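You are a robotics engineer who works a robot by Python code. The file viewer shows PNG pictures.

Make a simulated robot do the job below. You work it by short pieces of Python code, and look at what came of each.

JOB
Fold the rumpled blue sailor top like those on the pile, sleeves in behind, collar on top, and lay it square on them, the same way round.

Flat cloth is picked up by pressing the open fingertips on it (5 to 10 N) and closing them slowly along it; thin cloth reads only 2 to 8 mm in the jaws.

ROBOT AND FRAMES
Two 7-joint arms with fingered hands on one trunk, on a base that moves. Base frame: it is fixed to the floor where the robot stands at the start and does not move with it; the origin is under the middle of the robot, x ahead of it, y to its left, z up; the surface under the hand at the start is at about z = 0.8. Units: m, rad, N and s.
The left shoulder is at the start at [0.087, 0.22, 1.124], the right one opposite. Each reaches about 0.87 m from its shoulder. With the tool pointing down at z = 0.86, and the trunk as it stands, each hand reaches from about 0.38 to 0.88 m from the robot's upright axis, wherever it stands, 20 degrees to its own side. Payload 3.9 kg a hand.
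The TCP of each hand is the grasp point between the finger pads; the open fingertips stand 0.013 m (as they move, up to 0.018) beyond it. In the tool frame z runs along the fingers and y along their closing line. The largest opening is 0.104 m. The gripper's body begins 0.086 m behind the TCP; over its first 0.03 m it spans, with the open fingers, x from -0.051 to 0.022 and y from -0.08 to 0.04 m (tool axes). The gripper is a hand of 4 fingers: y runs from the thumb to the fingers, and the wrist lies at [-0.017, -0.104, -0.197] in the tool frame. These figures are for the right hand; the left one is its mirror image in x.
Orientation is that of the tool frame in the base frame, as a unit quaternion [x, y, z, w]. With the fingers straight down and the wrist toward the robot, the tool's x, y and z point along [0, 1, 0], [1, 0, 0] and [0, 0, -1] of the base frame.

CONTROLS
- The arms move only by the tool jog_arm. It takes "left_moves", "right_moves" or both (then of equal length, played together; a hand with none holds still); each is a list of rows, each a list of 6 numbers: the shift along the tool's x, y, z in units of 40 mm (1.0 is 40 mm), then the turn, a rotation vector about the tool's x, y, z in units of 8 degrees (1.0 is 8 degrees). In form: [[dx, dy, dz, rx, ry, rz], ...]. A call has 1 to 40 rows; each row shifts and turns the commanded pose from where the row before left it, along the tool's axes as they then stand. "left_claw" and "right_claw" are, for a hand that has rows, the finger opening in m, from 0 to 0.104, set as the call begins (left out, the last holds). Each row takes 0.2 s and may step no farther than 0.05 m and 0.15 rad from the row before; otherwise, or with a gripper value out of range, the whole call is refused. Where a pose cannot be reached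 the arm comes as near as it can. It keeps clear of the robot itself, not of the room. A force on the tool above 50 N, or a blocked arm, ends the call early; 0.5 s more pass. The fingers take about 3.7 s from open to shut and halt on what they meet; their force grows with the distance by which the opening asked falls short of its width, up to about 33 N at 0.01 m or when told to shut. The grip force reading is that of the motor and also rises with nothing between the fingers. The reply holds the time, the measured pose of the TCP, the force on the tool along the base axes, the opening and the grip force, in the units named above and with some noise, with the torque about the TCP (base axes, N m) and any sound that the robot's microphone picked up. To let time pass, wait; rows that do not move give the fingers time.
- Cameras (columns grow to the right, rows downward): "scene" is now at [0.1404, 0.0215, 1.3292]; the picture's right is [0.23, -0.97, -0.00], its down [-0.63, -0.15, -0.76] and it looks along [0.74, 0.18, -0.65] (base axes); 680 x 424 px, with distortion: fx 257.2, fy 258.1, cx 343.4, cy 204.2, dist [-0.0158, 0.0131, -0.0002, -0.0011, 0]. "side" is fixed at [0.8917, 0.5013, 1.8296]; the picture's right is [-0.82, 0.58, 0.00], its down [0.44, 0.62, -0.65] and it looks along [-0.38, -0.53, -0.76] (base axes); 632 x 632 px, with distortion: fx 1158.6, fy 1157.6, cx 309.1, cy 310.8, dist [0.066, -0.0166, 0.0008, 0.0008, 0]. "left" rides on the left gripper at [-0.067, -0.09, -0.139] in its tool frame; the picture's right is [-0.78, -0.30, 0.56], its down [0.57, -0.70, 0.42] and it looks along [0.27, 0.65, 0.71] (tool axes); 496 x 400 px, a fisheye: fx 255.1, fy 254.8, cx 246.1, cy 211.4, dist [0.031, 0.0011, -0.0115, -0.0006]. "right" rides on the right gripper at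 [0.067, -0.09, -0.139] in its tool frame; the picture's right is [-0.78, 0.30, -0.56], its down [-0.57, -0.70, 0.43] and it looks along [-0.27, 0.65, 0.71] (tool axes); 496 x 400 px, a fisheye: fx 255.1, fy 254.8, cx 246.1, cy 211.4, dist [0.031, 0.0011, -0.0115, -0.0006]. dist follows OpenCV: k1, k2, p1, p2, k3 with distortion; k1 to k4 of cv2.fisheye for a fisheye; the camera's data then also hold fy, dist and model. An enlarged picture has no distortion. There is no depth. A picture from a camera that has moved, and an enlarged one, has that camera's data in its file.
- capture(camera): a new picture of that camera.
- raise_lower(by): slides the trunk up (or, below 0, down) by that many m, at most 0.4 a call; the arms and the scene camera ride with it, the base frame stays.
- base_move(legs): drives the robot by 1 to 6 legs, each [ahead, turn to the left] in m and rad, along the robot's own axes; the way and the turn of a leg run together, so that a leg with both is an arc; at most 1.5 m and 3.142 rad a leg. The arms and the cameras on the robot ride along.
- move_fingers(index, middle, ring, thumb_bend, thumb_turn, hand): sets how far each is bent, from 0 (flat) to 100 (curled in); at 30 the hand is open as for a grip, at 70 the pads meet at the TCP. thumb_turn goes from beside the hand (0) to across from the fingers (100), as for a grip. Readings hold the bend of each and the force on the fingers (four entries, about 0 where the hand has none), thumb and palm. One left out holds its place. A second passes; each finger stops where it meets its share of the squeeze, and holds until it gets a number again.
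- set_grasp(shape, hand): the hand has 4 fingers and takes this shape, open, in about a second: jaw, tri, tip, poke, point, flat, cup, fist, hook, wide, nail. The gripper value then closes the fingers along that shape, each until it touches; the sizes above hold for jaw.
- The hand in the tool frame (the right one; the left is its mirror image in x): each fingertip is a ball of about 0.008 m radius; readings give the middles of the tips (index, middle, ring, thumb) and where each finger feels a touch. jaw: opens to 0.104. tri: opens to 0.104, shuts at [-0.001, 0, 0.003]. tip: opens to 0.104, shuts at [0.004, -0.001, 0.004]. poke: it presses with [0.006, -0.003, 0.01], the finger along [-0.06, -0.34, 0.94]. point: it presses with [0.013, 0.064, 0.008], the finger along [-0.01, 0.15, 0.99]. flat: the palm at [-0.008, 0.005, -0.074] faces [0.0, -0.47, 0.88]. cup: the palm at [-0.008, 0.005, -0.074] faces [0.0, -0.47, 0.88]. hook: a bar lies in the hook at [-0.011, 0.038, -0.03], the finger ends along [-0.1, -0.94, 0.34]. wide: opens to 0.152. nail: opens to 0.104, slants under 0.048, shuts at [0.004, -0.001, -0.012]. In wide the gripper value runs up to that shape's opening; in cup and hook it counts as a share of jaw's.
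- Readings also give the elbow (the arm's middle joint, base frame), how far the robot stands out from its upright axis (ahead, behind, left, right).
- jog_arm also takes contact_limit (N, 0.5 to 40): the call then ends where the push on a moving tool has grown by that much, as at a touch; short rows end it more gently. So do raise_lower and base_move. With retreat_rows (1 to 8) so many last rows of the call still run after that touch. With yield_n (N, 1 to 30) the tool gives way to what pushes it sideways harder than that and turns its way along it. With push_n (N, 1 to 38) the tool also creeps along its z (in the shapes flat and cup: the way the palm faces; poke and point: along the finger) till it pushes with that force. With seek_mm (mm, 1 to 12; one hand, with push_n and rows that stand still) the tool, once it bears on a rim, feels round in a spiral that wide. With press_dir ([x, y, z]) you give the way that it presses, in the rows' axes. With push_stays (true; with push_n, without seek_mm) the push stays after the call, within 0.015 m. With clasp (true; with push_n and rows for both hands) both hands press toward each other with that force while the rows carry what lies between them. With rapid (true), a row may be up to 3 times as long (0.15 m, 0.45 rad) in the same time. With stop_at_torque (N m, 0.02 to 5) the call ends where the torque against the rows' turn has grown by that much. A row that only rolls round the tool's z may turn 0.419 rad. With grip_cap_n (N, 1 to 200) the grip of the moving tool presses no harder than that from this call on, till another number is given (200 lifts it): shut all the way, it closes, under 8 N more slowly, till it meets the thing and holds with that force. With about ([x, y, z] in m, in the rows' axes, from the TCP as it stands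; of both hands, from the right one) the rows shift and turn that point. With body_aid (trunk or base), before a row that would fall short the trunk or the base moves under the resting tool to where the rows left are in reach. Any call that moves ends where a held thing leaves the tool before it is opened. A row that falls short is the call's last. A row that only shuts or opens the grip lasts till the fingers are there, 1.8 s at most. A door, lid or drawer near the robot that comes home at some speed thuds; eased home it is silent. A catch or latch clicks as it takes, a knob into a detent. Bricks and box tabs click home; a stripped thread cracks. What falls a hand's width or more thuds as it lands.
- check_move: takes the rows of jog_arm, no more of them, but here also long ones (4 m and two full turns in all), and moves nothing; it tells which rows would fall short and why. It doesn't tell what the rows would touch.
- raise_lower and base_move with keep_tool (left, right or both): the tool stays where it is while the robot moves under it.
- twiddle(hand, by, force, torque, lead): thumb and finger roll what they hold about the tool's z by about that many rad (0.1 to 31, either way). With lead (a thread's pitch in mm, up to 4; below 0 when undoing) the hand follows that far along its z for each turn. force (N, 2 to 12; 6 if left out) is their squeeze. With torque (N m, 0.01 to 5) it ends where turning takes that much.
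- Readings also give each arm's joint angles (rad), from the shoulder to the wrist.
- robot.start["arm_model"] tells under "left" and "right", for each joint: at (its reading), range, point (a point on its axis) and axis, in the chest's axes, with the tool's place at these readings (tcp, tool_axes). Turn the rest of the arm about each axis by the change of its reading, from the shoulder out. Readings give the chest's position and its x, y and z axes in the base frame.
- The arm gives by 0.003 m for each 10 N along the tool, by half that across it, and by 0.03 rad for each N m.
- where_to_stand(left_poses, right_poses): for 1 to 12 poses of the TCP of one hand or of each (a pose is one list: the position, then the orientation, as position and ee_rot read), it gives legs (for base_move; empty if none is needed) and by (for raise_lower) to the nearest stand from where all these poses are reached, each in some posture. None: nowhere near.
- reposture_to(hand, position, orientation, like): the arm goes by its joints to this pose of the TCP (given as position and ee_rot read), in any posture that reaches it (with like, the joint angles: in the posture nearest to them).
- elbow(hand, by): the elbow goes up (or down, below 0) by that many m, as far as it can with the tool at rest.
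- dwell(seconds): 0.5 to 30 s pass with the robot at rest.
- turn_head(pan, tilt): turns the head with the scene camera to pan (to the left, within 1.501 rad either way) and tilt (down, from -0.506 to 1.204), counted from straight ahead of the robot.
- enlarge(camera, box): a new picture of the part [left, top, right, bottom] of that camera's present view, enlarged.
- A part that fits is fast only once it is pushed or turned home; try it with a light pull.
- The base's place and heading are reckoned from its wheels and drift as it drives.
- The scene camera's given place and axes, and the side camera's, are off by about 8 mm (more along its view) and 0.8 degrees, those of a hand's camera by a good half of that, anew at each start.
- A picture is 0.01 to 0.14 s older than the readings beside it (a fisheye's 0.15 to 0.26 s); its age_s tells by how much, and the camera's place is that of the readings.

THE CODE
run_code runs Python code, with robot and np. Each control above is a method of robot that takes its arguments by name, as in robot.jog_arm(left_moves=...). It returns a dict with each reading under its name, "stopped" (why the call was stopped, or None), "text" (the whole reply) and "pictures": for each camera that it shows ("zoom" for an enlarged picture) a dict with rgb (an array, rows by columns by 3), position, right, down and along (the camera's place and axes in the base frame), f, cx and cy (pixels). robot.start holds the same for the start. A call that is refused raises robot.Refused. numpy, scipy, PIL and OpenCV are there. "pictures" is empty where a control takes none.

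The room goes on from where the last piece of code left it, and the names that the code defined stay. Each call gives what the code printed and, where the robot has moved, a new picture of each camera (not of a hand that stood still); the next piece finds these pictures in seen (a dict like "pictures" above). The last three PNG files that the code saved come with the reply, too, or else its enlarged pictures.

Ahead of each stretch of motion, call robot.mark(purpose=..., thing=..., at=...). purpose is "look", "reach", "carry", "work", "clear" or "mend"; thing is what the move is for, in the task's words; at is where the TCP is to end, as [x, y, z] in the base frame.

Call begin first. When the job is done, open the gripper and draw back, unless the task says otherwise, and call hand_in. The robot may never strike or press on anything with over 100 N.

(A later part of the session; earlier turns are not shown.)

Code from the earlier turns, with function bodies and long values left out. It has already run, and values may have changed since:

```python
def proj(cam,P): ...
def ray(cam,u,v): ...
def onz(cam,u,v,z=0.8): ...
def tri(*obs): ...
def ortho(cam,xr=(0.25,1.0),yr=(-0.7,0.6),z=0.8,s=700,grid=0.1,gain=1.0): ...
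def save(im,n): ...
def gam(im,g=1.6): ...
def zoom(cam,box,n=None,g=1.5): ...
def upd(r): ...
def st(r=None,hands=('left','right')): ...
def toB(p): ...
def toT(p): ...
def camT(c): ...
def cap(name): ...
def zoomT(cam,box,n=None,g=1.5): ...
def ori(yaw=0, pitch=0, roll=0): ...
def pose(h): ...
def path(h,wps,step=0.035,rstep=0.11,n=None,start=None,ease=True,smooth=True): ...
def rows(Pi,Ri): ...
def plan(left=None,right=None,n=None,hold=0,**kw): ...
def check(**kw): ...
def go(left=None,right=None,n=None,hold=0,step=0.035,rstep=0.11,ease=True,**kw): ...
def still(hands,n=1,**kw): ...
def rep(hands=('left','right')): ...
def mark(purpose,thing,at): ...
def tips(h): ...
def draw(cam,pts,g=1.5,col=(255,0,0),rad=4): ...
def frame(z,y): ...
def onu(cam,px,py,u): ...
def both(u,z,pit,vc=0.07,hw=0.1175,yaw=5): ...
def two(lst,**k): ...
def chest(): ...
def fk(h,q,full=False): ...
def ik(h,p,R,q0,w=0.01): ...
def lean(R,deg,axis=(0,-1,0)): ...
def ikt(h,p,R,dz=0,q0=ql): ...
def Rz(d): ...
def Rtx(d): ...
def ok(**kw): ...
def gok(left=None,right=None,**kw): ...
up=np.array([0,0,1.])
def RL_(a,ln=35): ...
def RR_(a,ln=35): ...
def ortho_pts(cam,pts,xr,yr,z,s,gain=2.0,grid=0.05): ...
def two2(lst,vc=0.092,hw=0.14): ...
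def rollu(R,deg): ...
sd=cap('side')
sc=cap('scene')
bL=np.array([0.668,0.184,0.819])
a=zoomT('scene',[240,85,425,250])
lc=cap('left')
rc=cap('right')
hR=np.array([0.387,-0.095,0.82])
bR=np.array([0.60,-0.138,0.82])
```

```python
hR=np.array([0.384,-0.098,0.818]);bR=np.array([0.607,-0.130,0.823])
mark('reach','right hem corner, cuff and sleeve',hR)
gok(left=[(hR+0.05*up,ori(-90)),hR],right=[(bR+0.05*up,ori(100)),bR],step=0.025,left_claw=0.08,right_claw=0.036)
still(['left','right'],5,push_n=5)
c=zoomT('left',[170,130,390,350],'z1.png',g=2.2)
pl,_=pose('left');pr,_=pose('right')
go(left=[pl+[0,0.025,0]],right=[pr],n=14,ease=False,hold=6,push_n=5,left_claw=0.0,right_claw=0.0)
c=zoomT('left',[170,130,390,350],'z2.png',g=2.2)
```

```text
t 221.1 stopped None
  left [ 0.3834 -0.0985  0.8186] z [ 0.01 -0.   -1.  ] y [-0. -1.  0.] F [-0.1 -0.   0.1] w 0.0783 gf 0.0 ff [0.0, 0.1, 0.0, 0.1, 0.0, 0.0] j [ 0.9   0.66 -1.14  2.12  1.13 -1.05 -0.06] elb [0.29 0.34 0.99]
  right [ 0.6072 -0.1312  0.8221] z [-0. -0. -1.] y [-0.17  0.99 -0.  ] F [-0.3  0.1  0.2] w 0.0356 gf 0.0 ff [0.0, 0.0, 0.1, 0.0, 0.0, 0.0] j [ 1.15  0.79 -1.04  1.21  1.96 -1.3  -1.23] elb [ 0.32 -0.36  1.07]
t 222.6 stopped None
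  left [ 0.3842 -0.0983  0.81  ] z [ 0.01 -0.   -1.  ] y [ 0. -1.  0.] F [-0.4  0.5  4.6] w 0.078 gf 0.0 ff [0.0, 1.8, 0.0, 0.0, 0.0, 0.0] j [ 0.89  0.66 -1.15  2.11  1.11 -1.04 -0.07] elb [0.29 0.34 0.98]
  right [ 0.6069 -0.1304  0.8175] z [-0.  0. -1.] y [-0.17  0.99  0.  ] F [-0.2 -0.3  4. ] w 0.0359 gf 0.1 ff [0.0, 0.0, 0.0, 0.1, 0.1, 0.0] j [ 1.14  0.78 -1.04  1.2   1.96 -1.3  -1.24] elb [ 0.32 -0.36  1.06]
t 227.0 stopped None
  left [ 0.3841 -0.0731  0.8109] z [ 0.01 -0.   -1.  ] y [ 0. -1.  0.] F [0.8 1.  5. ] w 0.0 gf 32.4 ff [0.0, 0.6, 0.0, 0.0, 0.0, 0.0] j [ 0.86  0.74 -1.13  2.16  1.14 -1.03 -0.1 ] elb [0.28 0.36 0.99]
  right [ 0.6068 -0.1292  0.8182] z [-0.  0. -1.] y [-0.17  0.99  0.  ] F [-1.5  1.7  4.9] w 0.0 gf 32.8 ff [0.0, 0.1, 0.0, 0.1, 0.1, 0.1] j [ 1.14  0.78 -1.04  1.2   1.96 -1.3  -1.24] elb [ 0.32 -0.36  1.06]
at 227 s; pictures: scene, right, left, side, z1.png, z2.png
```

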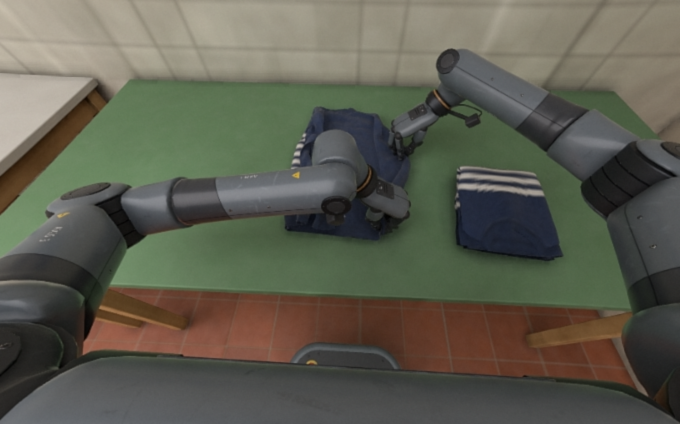

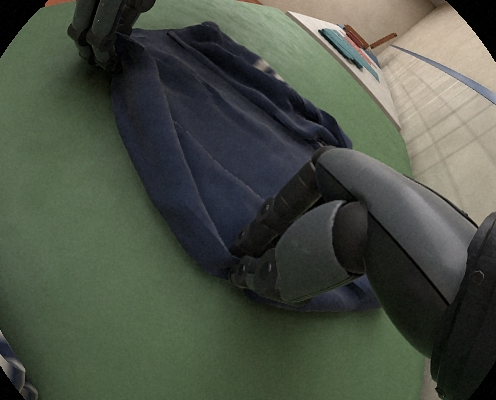

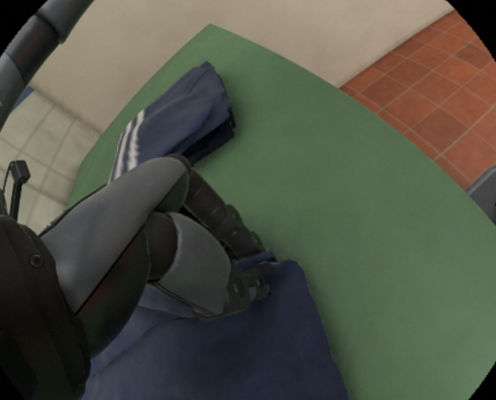

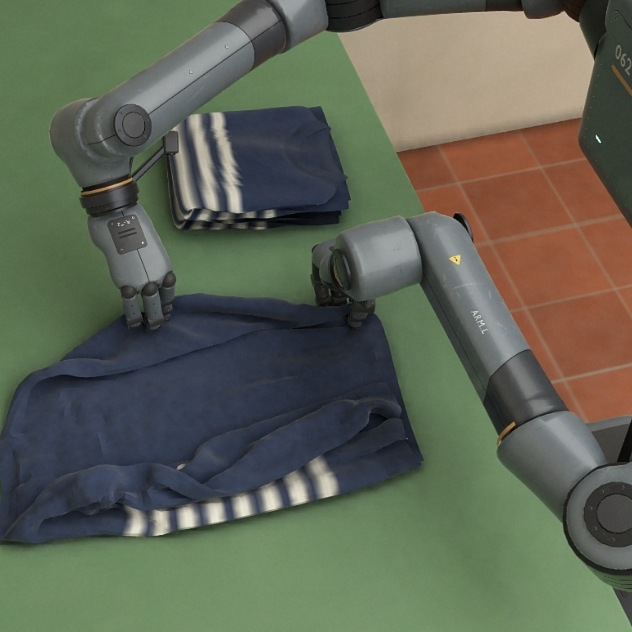

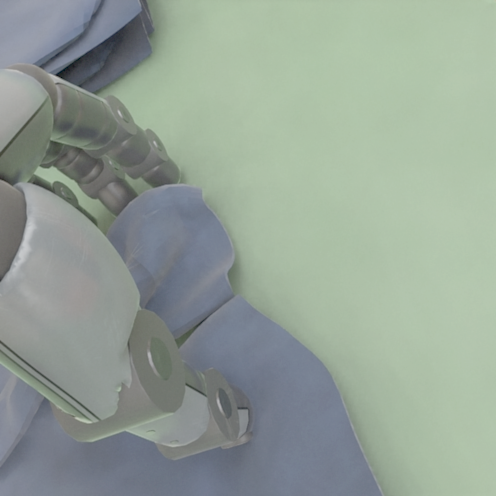

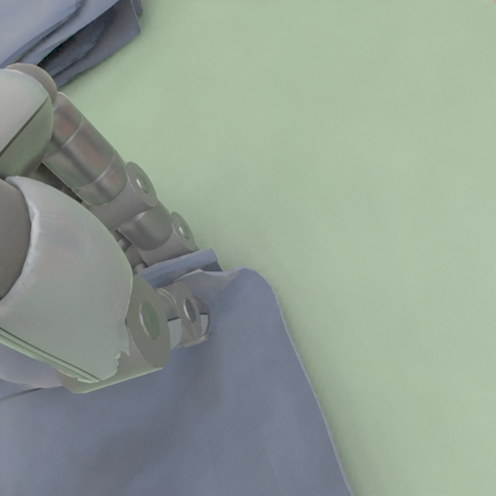

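```python
rep()
mark('work','fold the right side and sleeve in onto the back',[0.607,0.015,0.85])
L=[(np.array([0.384,v,z]),ori(-90,p)) for v,z,p in [(-0.070,0.832,6),(-0.052,0.85,15),(-0.028,0.849,26),(-0.010,0.833,35)]]
Rr=[(np.array([0.607,v,z]),ori(y)) for v,z,y in [(-0.122,0.85,99),(-0.08,0.885,96),(-0.025,0.885,92),(0.015,0.853,88)]]
gok(left=L,right=Rr,step=0.018,rstep=0.06)
b=zoomT('side',[0,272,460,632],'z1.png',g=2.0)
a=zoomT('scene',[240,85,425,250]);save(ortho(a,xr=(0.3,0.85),yr=(-0.22,0.28),z=0.812,s=1400,gain=2.0,grid=0.05),'o2.png')
rc=cap('right');save(ortho(rc,xr=(0.3,0.85),yr=(-0.22,0.28),z=0.812,s=1400,gain=2.0,grid=0.05),'o3.png')
```

```text
t 227.0 stopped None
  left [ 0.3841 -0.0731  0.8109] z [ 0.01 -0.   -1.  ] y [ 0. -1.  0.] F [0.8 1.  5. ] w 0.0 gf 32.4 ff [0.0, 0.6, 0.0, 0.0, 0.0, 0.0] j [ 0.86  0.74 -1.13  2.16  1.14 -1.03 -0.1 ] elb [0.28 0.36 0.99]
  right [ 0.6068 -0.1292  0.8182] z [-0.  0. -1.] y [-0.17  0.99  0.  ] F [-1.5  1.7  4.9] w 0.0 gf 32.8 ff [0.0, 0.1, 0.0, 0.1, 0.1, 0.1] j [ 1.14  0.78 -1.04  1.2   1.96 -1.3  -1.24] elb [ 0.32 -0.36  1.06]
t 230.3 stopped None
  left [ 0.3845 -0.01    0.8307] z [-0.   -0.57 -0.82] y [ 0.   -0.82  0.57] F [-0.2 -0.2  0.1] w 0.0 gf 33.6 ff [0.0, 0.1, 0.0, 0.0, 0.1, 0.0] j [ 0.36  0.99 -0.68  2.2   1.91 -0.7  -0.98] elb [0.16 0.45 0.96]
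  right [0.6074 0.0137 0.8487] z [ 0. -0. -1.] y [ 0.03  1.   -0.  ] F [-0.   0.1  0.1] w 0.0 gf 33.1 ff [0.0, 0.0, 0.0, 0.1, 0.1, 0.1] j [ 1.26  0.61 -1.12  1.31  1.79 -1.08 -0.74] elb [ 0.34 -0.3   1.07]
at 231 s; pictures: scene, right, left, side, z1.png, o2.png, o3.png
```

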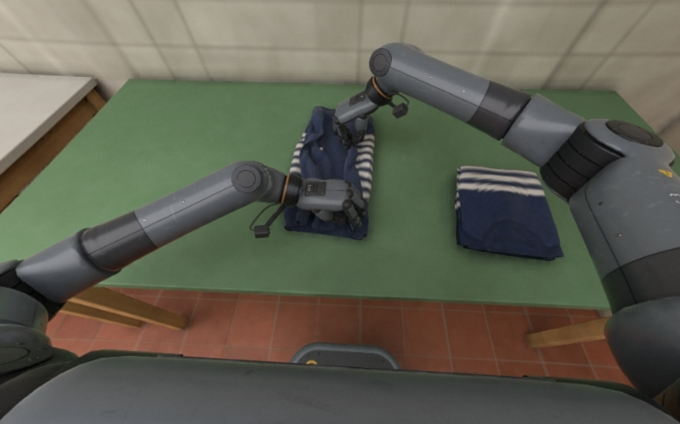

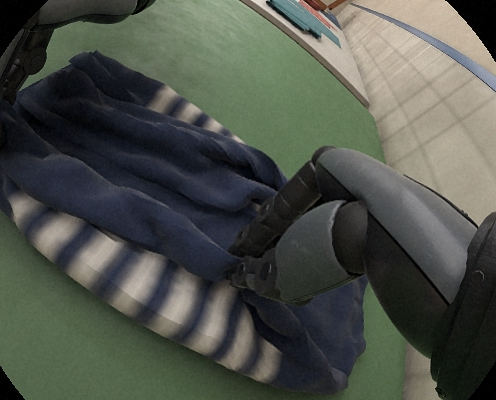

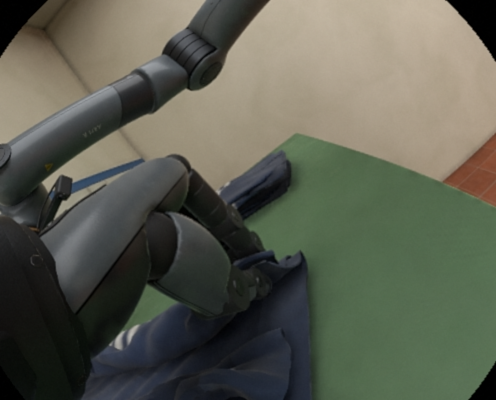

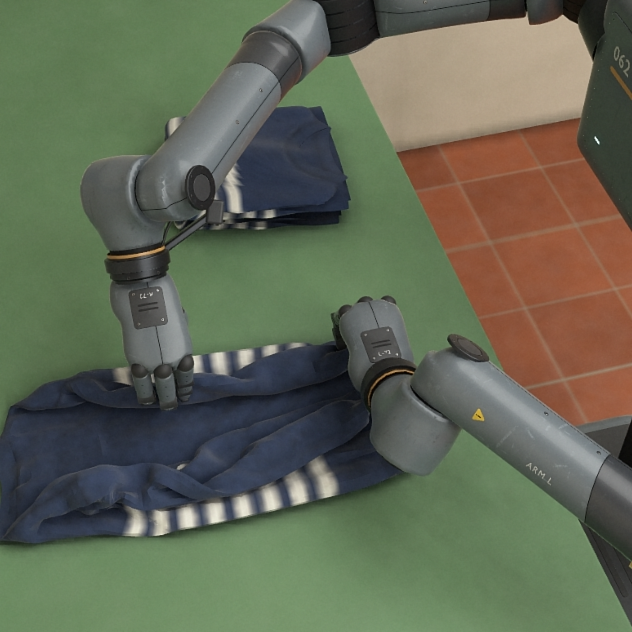

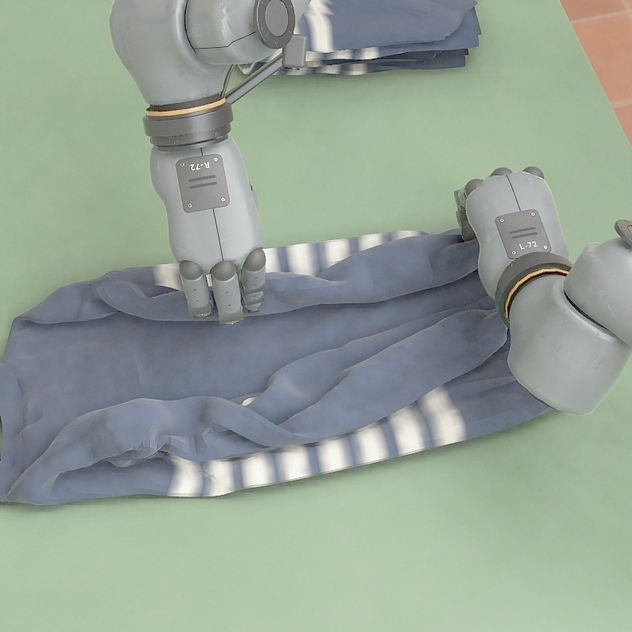

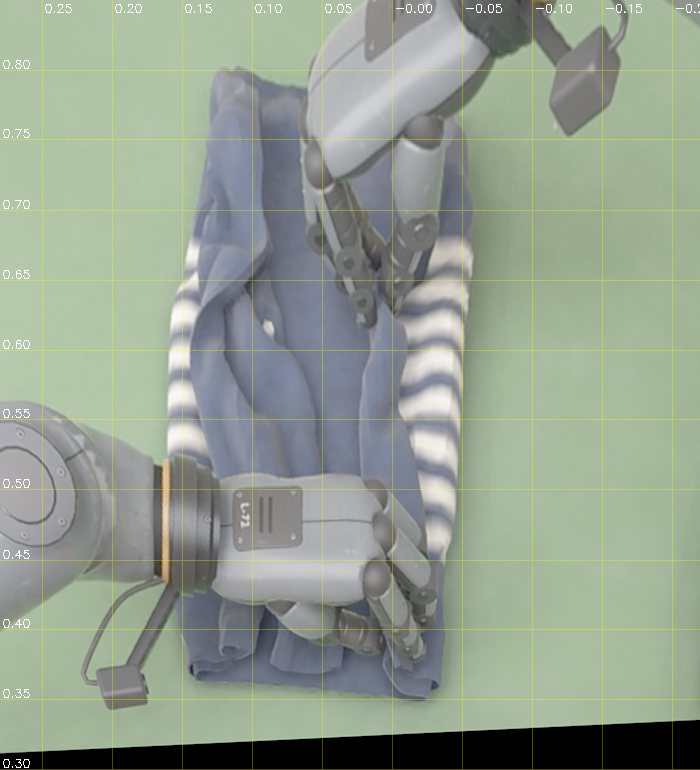

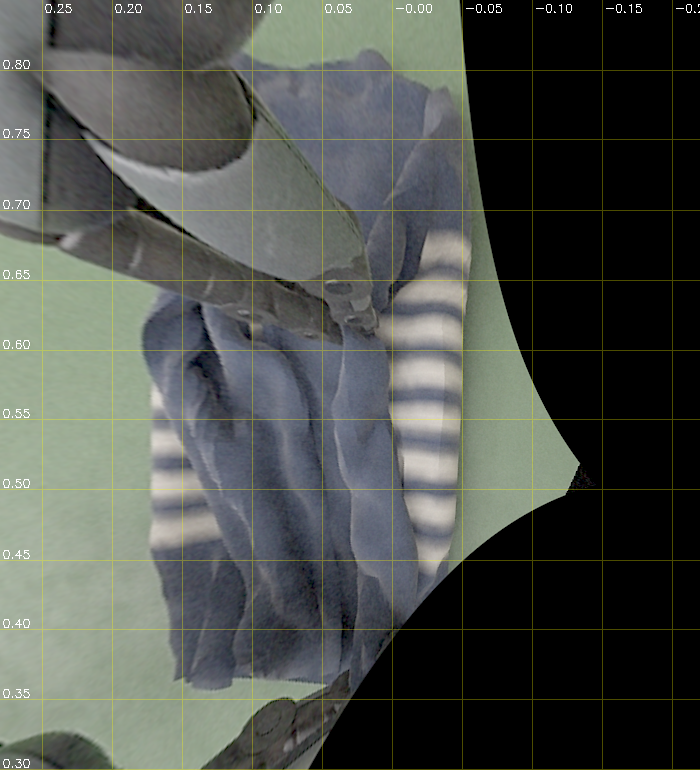

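```python
mark('work','set the folded right side down',[0.607,0.045,0.835])
gok(right=[(np.array([0.607,0.035,0.845]),ori(88)),(np.array([0.607,0.047,0.835]),ori(88))],left=[(np.array([0.384,-0.006,0.828]),ori(-90,38))],step=0.012)
mark('clear','let go of the right side',[0.60,0.02,0.92])
gok(left=[(np.array([0.384,0.002,0.833]),ori(-90,38))],right=[np.array([0.607,0.047,0.838])],n=2,hold=3,left_claw=0.03,right_claw=0.032)
gok(left=[(np.array([0.384,0.035,0.875]),ori(-90,32)),(np.array([0.50,0.20,0.95]),ori(-60,15))],right=[np.array([0.607,0.045,0.885]),(np.array([0.62,-0.10,0.95]),ori(65,5))],step=0.035)
b=zoomT('side',[0,272,460,632],'z1.png',g=2.0)
a=zoomT('scene',[250,90,410,250]);save(ortho(a,xr=(0.3,0.85),yr=(-0.15,0.25),z=0.812,s=1500,gain=2.0,grid=0.05),'o2.png')
```

```text
t 232.4 stopped None
  left [ 0.3842 -0.0058  0.8276] z [-0.   -0.61 -0.79] y [ 0.   -0.79  0.61] F [-0.   0.1 -0.2] w 0.0 gf 33.3 ff [0.0, 0.1, 0.0, 0.0, 0.1, 0.0] j [ 0.31  0.97 -0.64  2.17  1.98 -0.72 -1.08] elb [0.15 0.44 0.95]
  right [0.6072 0.0467 0.8352] z [-0. -0. -1.] y [ 0.04  1.   -0.  ] F [-0.1 -0.   0. ] w 0.0 gf 33.1 ff [0.1, 0.0, 0.0, 0.1, 0.0, 0.0] j [ 1.28  0.52 -1.16  1.24  1.77 -1.04 -0.72] elb [ 0.35 -0.28  1.07]
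t 233.8 stopped None
  left [0.3833 0.0014 0.8327] z [-0.   -0.61 -0.79] y [ 0.   -0.79  0.61] F [-0.3 -0.  -0.6] w 0.0307 gf 0.0 ff [0.0, 0.0, 0.1, 0.1, 0.0, 0.1] j [ 0.29  0.98 -0.61  2.18  2.01 -0.74 -1.09] elb [0.15 0.45 0.96]
  right [0.6076 0.0474 0.8377] z [ 0. -0. -1.] y [ 0.04  1.   -0.  ] F [-0.3  0.2  0. ] w 0.0338 gf 0.1 ff [0.0, 0.0, 0.0, 0.0, 0.0, 0.0] j [ 1.28  0.52 -1.15  1.24  1.77 -1.04 -0.72] elb [ 0.35 -0.28  1.07]
t 236.3 stopped None
  left [0.4997 0.2004 0.9498] z [ 0.13 -0.23 -0.97] y [ 0.48 -0.84  0.26] F [-0.3  0.1 -0.2] w 0.0307 gf 0.0 ff [0.0, 0.0, 0.0, 0.0, 0.0, 0.0] j [ 0.43  1.56 -0.36  2.17  1.98 -0.75 -0.47] elb [0.13 0.5  1.12]
  right [ 0.6199 -0.0997  0.9497] z [ 0.03  0.09 -1.  ] y [0.42 0.9  0.09] F [-0.2  0.5  0.2] w 0.033 gf 0.0 ff [0.0, 0.0, 0.1, 0.0, 0.1, 0.0] j [ 1.24  1.05 -1.04  1.64  1.8  -0.96 -0.38] elb [ 0.29 -0.41  1.12]
at 236 s; pictures: scene, right, left, side, z1.png, o2.png
```

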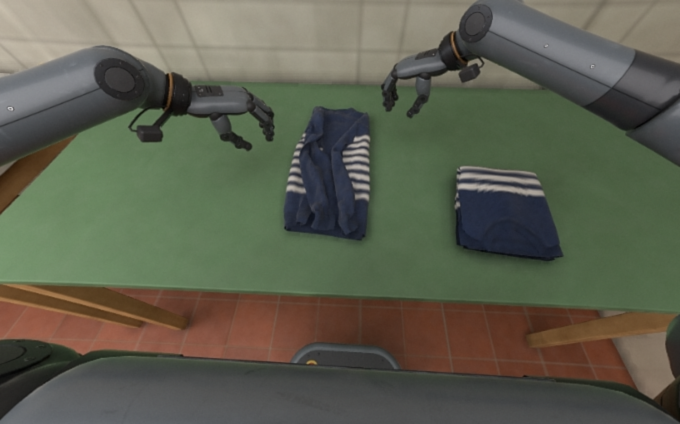

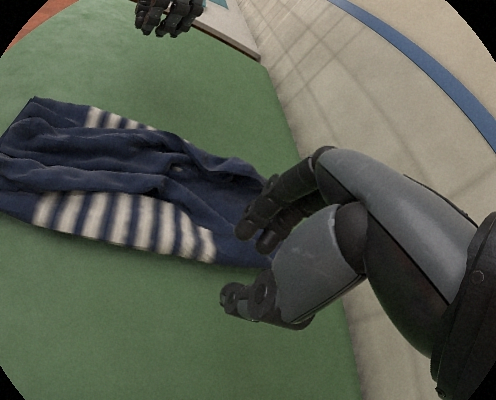

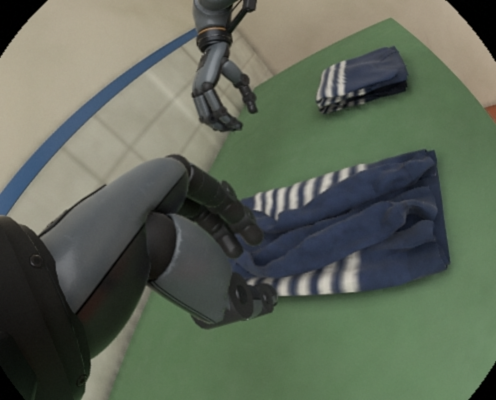

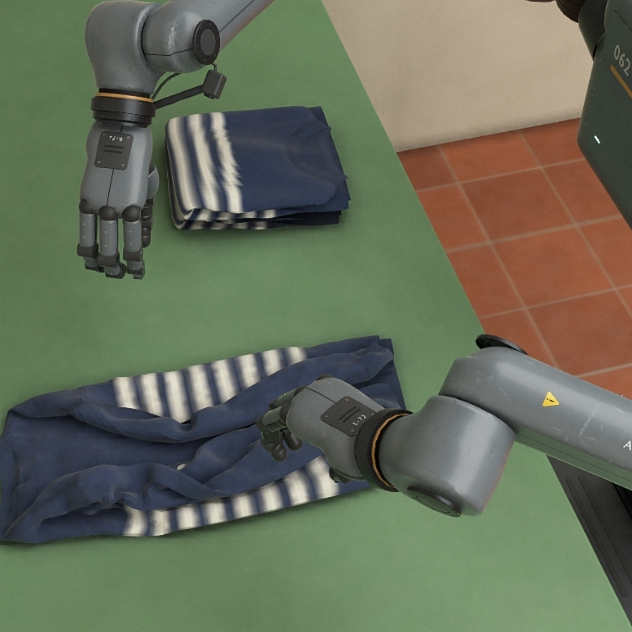

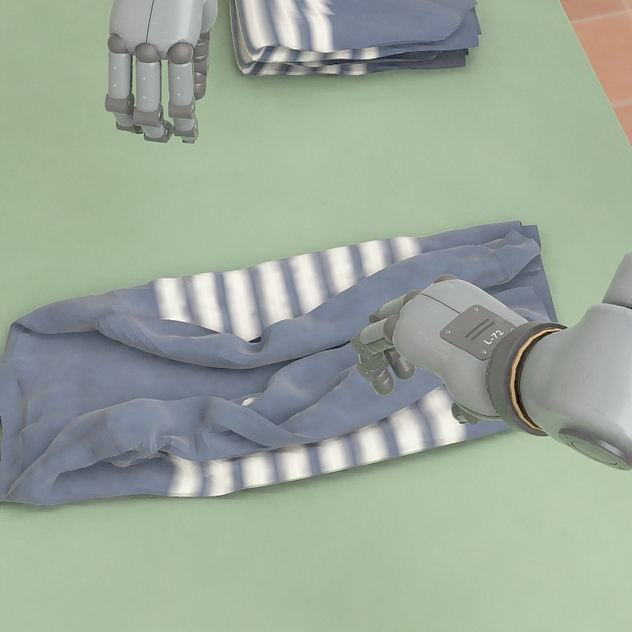

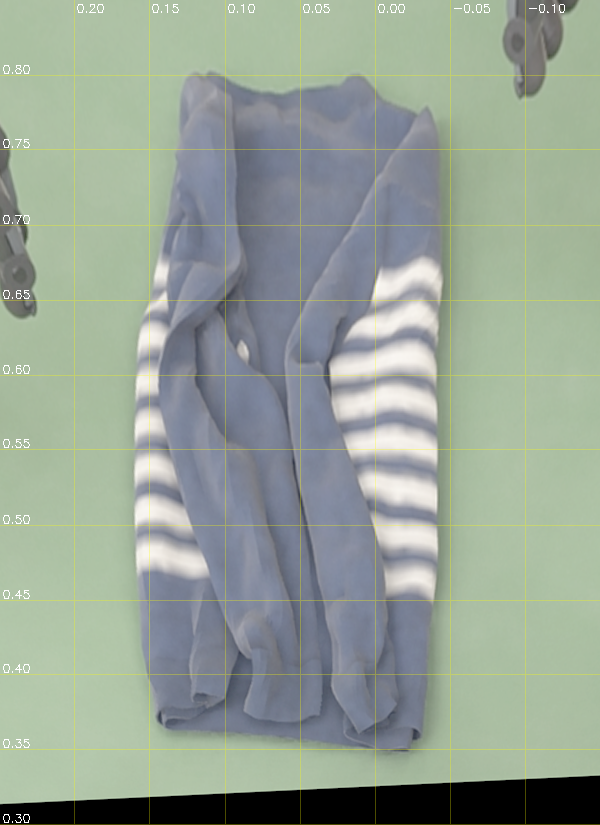

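```python
tL=np.array([0.772,0.116,0.815]);tR=np.array([0.752,-0.026,0.82])
mark('reach','shoulder corners of the folded strip',tL)
L=[(np.array([0.68,0.15,0.93]),ori(-38,6)),(tL+0.065*up,ori(-27))];Rr=[(np.array([0.70,-0.06,0.93]),ori(30,3)),(tR+0.06*up,ori(14))]
assert ok(left=L+[tL],right=Rr+[tR])
go(left=L,right=Rr,step=0.035,rstep=0.12,left_claw=0.045,right_claw=0.045)
lc=cap('left');rc=cap('right')
save(np.hstack([ortho_pts(c_,[tL,tR],(0.62,0.86),(-0.08,0.18),0.812,1900) for c_ in (lc,rc)]),'o1.png')
```

```text
t 239.0 stopped None
  left [0.7727 0.1163 0.8805] z [-0.   -0.01 -1.  ] y [ 0.89 -0.45  0.  ] F [-0.3 -0.   0.1] w 0.0434 gf 0.1 ff [0.1, 0.1, 0.1, 0.0, 0.1, 0.0] j [ 1.26  0.54 -0.99  0.89  1.22 -0.95  0.1 ] elb [0.35 0.28 1.07]
  right [ 0.7524 -0.0264  0.88  ] z [-0. -0. -1.] y [ 0.97  0.24 -0.  ] F [-0.2  0.2  0.1] w 0.0434 gf 0.0 ff [0.1, 0.0, 0.0, 0.0, 0.0, 0.1] j [ 1.41  0.48 -1.35  1.01  1.13 -0.91  0.73] elb [ 0.36 -0.25  1.1 ]
at 239 s; pictures: scene, right, left, side, o1.png
```

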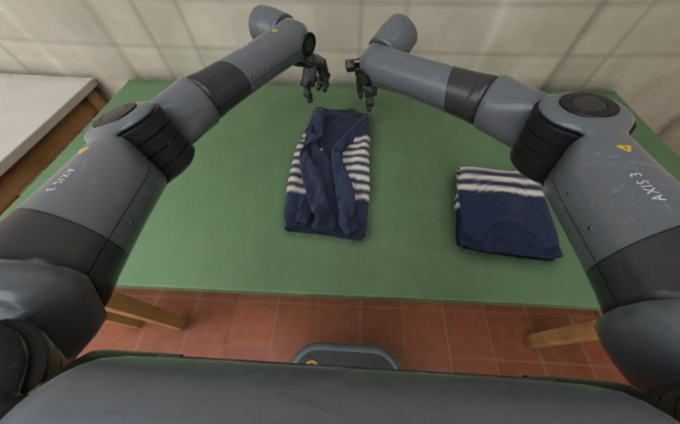

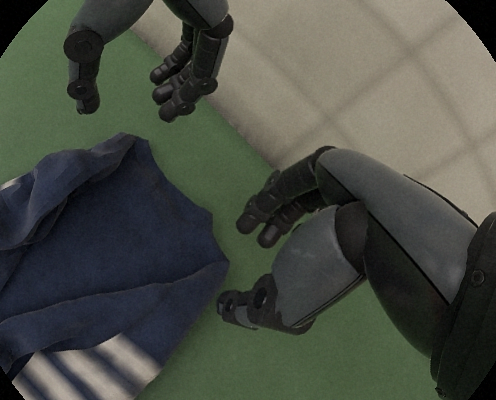

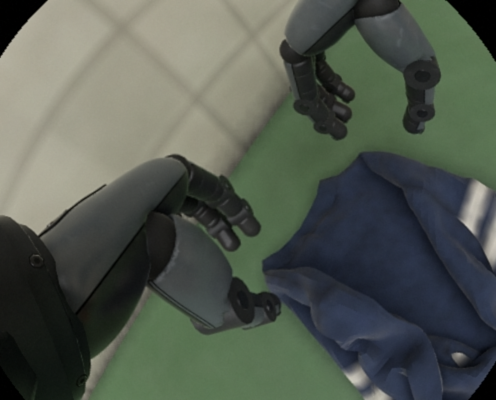

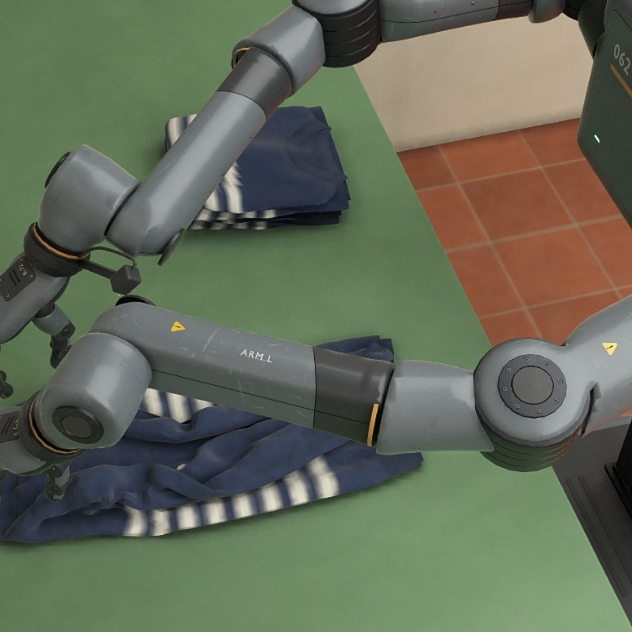

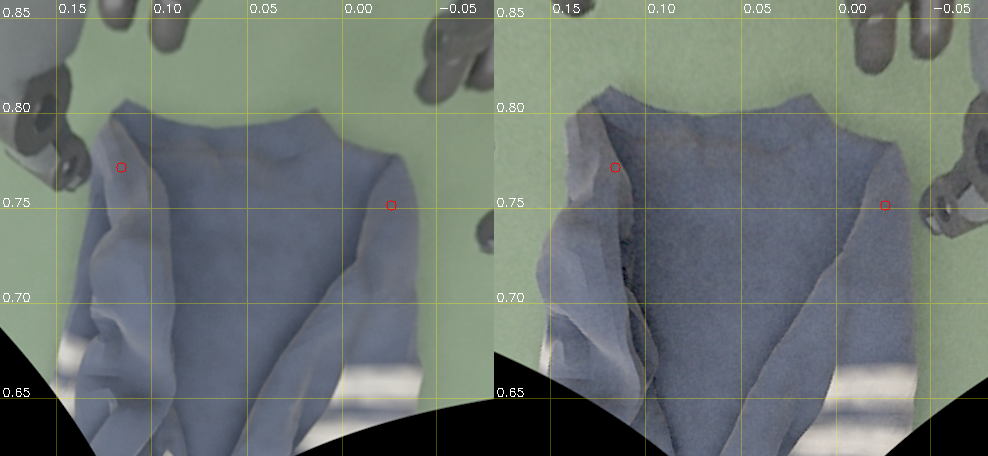

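```python
tL=np.array([0.779,0.111,0.818]);tR=np.array([0.758,-0.023,0.823])
mark('reach','shoulder corners of the folded strip',tL)
gok(left=[tL],right=[tR],step=0.022)
still(['left','right'],5,push_n=6)
still(['left','right'],15,push_n=6,left_claw=0.0,right_claw=0.0)
mark('work','fold the collar half over onto the hem half',[0.39,0.113,0.85])
gok(left=[np.array([0.772,0.112,0.845]),(np.array([0.75,0.114,0.885]),ori(-27,4))],right=[np.array([0.752,-0.024,0.845]),(np.array([0.736,-0.026,0.876]),ori(14,4))],step=0.02)
b=zoomT('side',[0,330,300,600],'z1.png',g=2.0)
```

```text
t 240.5 stopped None
  left [0.7793 0.1113 0.8182] z [ 0.   -0.01 -1.  ] y [ 0.89 -0.45  0.01] F [-0.2  0.2  0. ] w 0.0434 gf 0.0 ff [0.2, 0.1, 0.1, 0.0, 0.0, 0.0] j [ 1.24  0.4  -1.    0.67  1.23 -0.83 -0.01] elb [0.35 0.24 1.05]
  right [ 0.7582 -0.0238  0.8226] z [-0. -0. -1.] y [ 0.97  0.24 -0.  ] F [-0.4  0.8  0.6] w 0.0434 gf 0.1 ff [0.1, 0.1, 0.0, 0.1, 0.0, 0.0] j [ 1.35  0.36 -1.37  0.85  1.1  -0.81  0.69] elb [ 0.35 -0.23  1.07]
t 242.0 stopped None
  left [0.7788 0.1118 0.8136] z [ 0.   -0.01 -1.  ] y [ 0.89 -0.45  0.  ] F [ 0.7 -0.2  4.9] w 0.0455 gf 0.1 ff [0.1, 0.0, 0.0, 0.1, 0.0, 0.0] j [ 1.24  0.38 -1.    0.64  1.24 -0.82 -0.04] elb [0.35 0.24 1.05]
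  right [ 0.7576 -0.0232  0.8197] z [-0. -0. -1.] y [ 0.97  0.24 -0.  ] F [0.1 0.8 5.1] w 0.0442 gf 0.0 ff [0.0, 0.0, 0.0, 0.0, 0.1, 0.0] j [ 1.34  0.35 -1.37  0.83  1.1  -0.8   0.68] elb [ 0.35 -0.22  1.07]
t 247.6 stopped None
  left [0.7789 0.1116 0.8129] z [ 0.01 -0.   -1.  ] y [ 0.89 -0.45  0.01] F [0.5 0.1 6. ] w 0.0 gf 32.4 ff [0.1, 0.0, 0.0, 0.0, 0.1, 0.0] j [ 1.24  0.38 -1.    0.64  1.23 -0.82 -0.03] elb [0.35 0.24 1.05]
  right [ 0.7572 -0.0233  0.8189] z [ 0. -0. -1.] y [0.97 0.24 0.  ] F [-1.4  1.4  6.6] w 0.0 gf 33.2 ff [0.0, 0.0, 0.0, 0.0, 0.1, 0.1] j [ 1.34  0.35 -1.37  0.84  1.09 -0.8   0.68] elb [ 0.35 -0.22  1.07]
t 249.3 stopped None
  left [0.7507 0.1146 0.8811] z [ 0.06 -0.03 -1.  ] y [ 0.89 -0.45  0.07] F [-0.1 -0.3 -0.4] w 0.0 gf 33.2 ff [0.0, 0.0, 0.1, 0.1, 0.0, 0.0] j [ 1.14  0.65 -0.94  1.17  1.09 -0.93  0.24] elb [0.33 0.32 1.05]
  right [ 0.7369 -0.0256  0.8719] z [ 0.07  0.01 -1.  ] y [0.97 0.24 0.07] F [-0.2  1.1 -0.6] w 0.0 gf 33.1 ff [0.0, 0.0, 0.1, 0.1, 0.0, 0.0] j [ 1.33  0.56 -1.33  1.21  0.94 -0.89  0.88] elb [ 0.35 -0.28  1.09]
at 249 s; pictures: scene, right, left, side, z1.png
```

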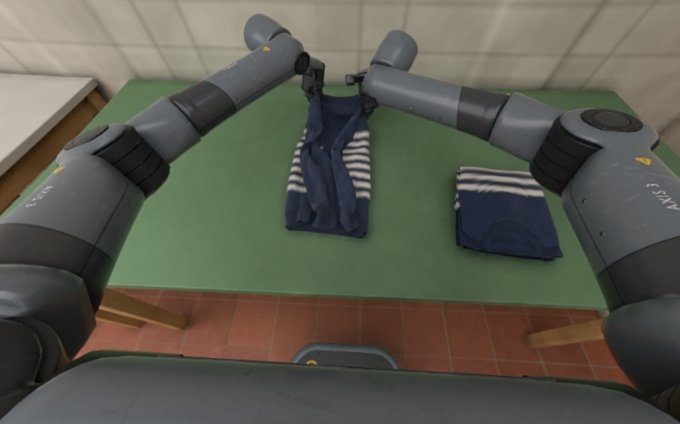

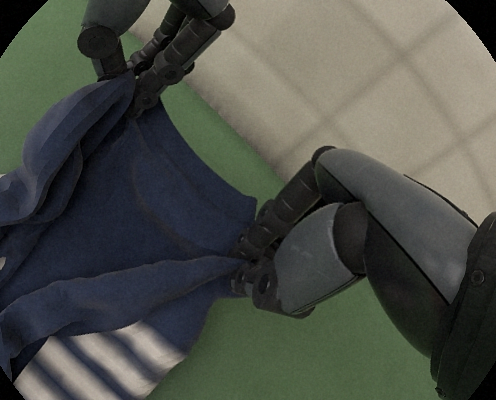

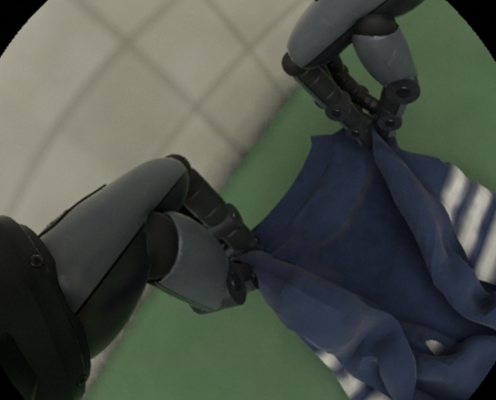

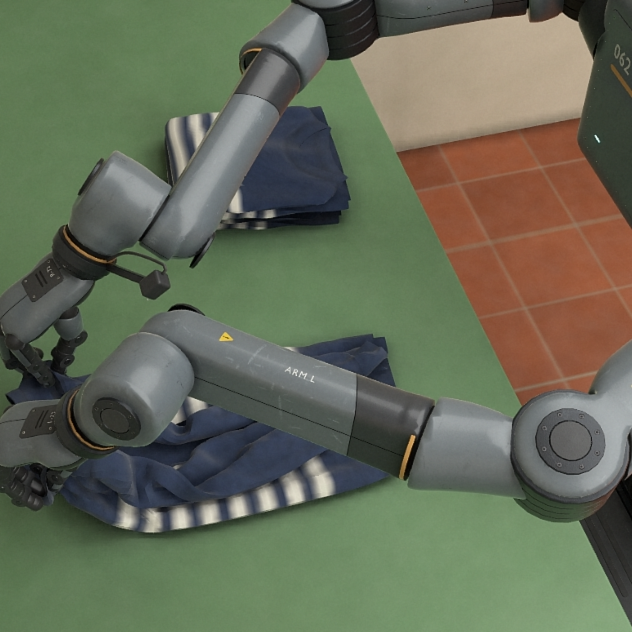

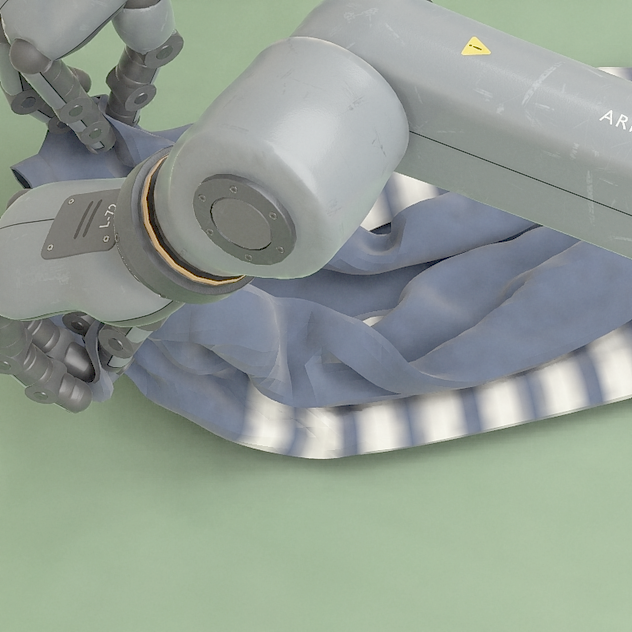

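```python
mark('work','fold the collar half over onto the hem half',[0.40,0.116,0.86])
gok(left=[(np.array([0.69,0.117,0.95]),ori(-27,8)),(np.array([0.635,0.118,0.975]),ori(-27,10))],right=[(np.array([0.68,-0.026,0.937]),ori(16,8)),(np.array([0.63,-0.026,0.96]),ori(18,10))],step=0.025)
r=upd(robot.base_move(legs=[[-0.12,0]]));print(r['robot x, y, heading'],r['stopped']);rep()
L=[(np.array([0.46,0.119,0.935]),ori(-25,14)),(np.array([0.425,0.119,0.885]),ori(-25,18))];Rr=[(np.array([0.472,-0.025,0.925]),ori(20,14)),(np.array([0.443,-0.025,0.882]),ori(20,18))]
gok(left=L,right=Rr,step=0.022)
b=zoomT('side',[100,260,480,600],'z1.png',g=2.0)
```

```text
t 251.7 stopped None
  left [0.6353 0.1174 0.9747] z [ 0.15 -0.08 -0.99] y [ 0.88 -0.45  0.17] F [ 0.  -0.6 -0.8] w 0.0 gf 33.1 ff [0.0, 0.1, 0.0, 0.0, 0.1, 0.0] j [ 0.96  1.03 -0.79  1.91  0.98 -1.06  0.59] elb [0.27 0.42 1.07]
  right [ 0.6299 -0.0258  0.9602] z [ 0.16  0.05 -0.99] y [0.94 0.3  0.17] F [-0.1  1.  -0.2] w 0.0 gf 32.8 ff [0.1, 0.0, 0.0, 0.1, 0.0, 0.1] j [ 1.3   0.92 -1.24  1.88  0.8  -1.05  1.11] elb [ 0.31 -0.38  1.12]
[-0.131, 0.0533, -0.364] None
t 253.4 stopped None
  left [0.5113 0.1191 0.9753] z [ 0.15 -0.08 -0.99] y [ 0.88 -0.45  0.17] F [-0.  -0.4 -0.5] w 0.0 gf 33.0 ff [0.1, 0.0, 0.0, 0.0, 0.0, 0.0] j [ 0.96  1.03 -0.79  1.91  0.99 -1.06  0.59] elb [0.14 0.42 1.07]
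  right [ 0.5057 -0.0245  0.9608] z [ 0.16  0.05 -0.99] y [0.94 0.3  0.17] F [-0.3  1.  -0.3] w 0.0 gf 33.1 ff [0.0, 0.0, 0.0, 0.0, 0.0, 0.0] j [ 1.3   0.92 -1.24  1.88  0.8  -1.05  1.11] elb [ 0.19 -0.38  1.12]
t 255.4 stopped None
  left [0.4257 0.1185 0.8846] z [ 0.28 -0.14 -0.95] y [ 0.86 -0.4   0.31] F [ 0.  -0.4 -0.3] w 0.0 gf 33.0 ff [0.1, 0.0, 0.0, 0.1, 0.0, 0.0] j [ 0.5   1.12 -0.78  2.23  0.44 -0.86  0.88] elb [0.06 0.46 1.01]
  right [ 0.4437 -0.0248  0.8814] z [ 0.29  0.1  -0.95] y [0.89 0.33 0.31] F [-0.3  1.  -0.2] w 0.0 gf 32.9 ff [0.1, 0.1, 0.0, 0.0, 0.0, 0.0] j [ 1.02  0.99 -1.31  2.1   0.28 -0.98  1.36] elb [ 0.15 -0.41  1.06]
at 256 s; pictures: scene, right, left, side, z1.png
```

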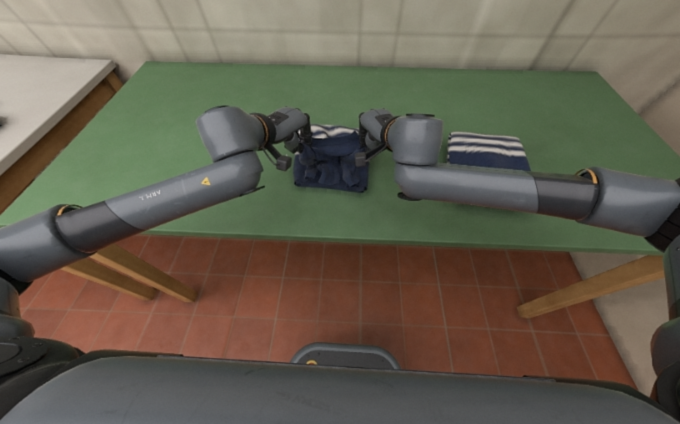

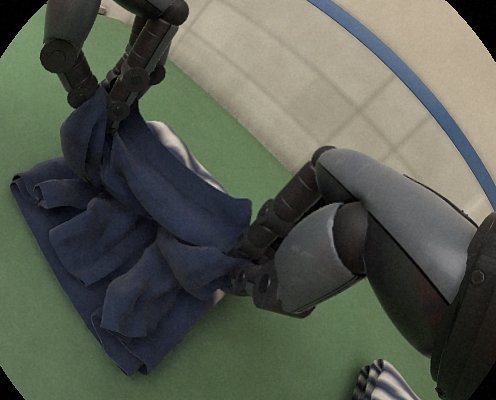

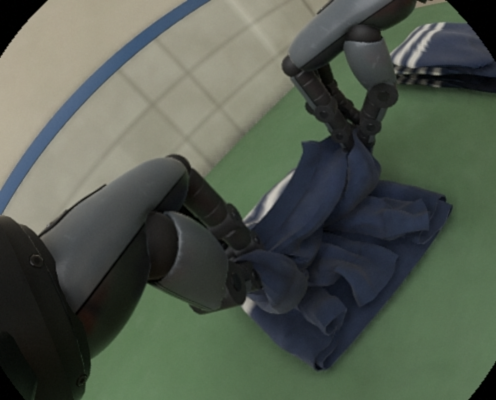

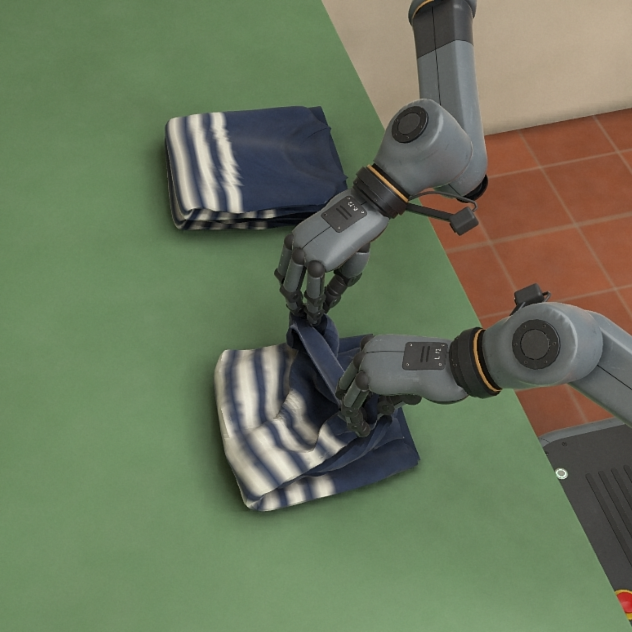

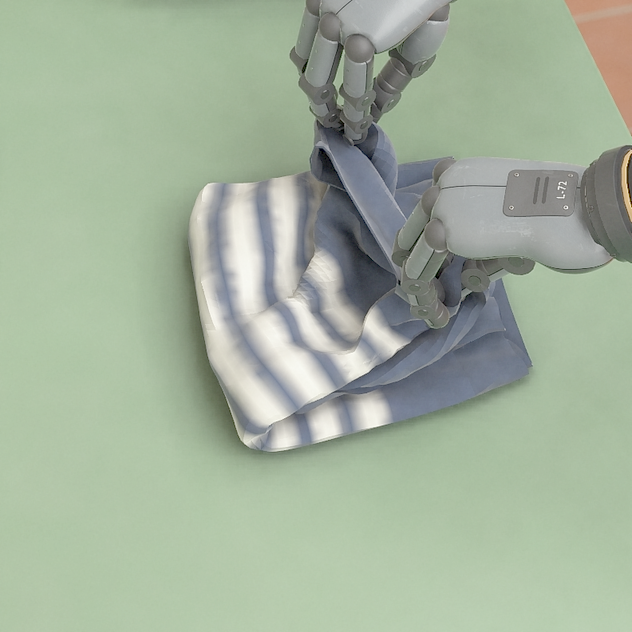

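```python
lc=cap('left');rc=cap('right')
a=zoomT('scene',[270,100,400,200])
save(np.hstack([ortho(c_,xr=(0.3,0.66),yr=(-0.09,0.2),z=0.806,s=1300,gain=2,grid=0.05) for c_ in (lc,a,rc)]),'o1.png')
sd=zoomT('side',[190,300,440,530])
SOFF=np.array([0.0,-0.016,0])
for z in (0.806,0.82): print(z,[ (onz(b,*p,z)+SOFF).round(3) for p in [(531,372),(262,450),(192,215),(205,320)]])
```

```text
0.806 [array([0.374, 0.146, 0.806]), array([0.551, 0.158, 0.806]), array([ 0.556, -0.031,  0.806]), array([0.565, 0.055, 0.806])]
0.82 [array([0.378, 0.154, 0.82 ]), array([0.552, 0.167, 0.82 ]), array([ 0.557, -0.02 ,  0.82 ]), array([0.566, 0.065, 0.82 ])]
at 259 s; pictures: o1.png
```

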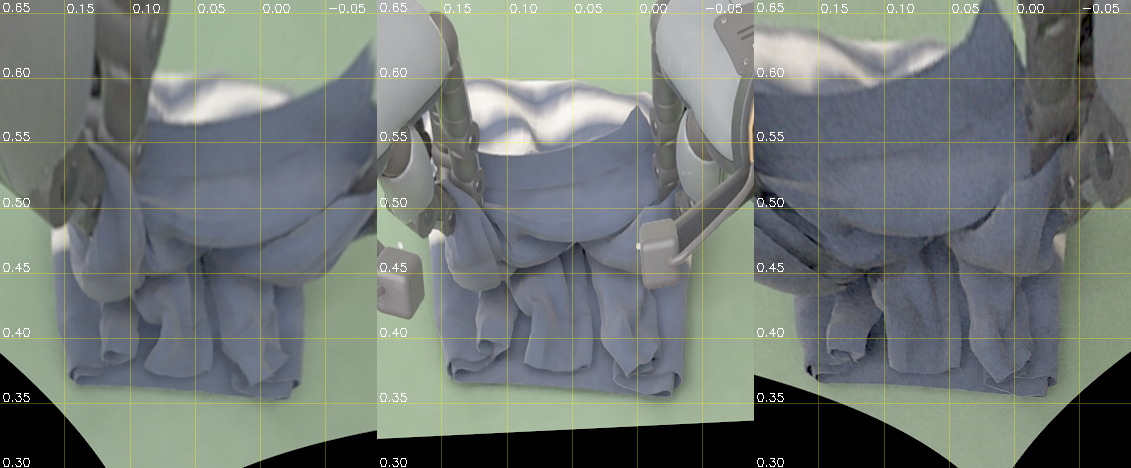

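```python
mark('work','set the collar down over the hem',[0.39,0.122,0.848])
gok(left=[(np.array([0.402,0.121,0.865]),ori(-22,30)),(np.array([0.388,0.122,0.848]),ori(-20,42))],right=[(np.array([0.420,-0.026,0.865]),ori(20,30)),(np.array([0.404,-0.027,0.848]),ori(20,42))],step=0.015,rstep=0.08)
b=zoomT('side',[190,280,470,530],'z1.png',g=2.0)
c=zoomT('right',[0,60,320,380],'z2.png',g=2.0)
```

```text
t 260.4 stopped None
  left [0.3878 0.122  0.8482] z [ 0.63 -0.22 -0.74] y [ 0.7  -0.26  0.67] F [ 0.1 -1.5  0.2] w 0.0 gf 33.1 ff [0.0, 0.0, 0.0, 0.0, 0.0, 0.1] j [-0.11  0.77 -0.58  2.15 -0.56 -0.46  1.15] elb [-0.08  0.41  0.89]
  right [ 0.4037 -0.0271  0.8479] z [ 0.63  0.22 -0.74] y [0.7  0.25 0.67] F [-0.5  2.1  0.2] w 0.0 gf 33.6 ff [0.0, 0.0, 0.2, 0.1, 0.0, 0.0] j [ 0.62  0.97 -1.3   2.05 -0.69 -0.89  1.78] elb [ 0.09 -0.43  0.98]
at 261 s; pictures: scene, right, left, side, z1.png, z2.png
```

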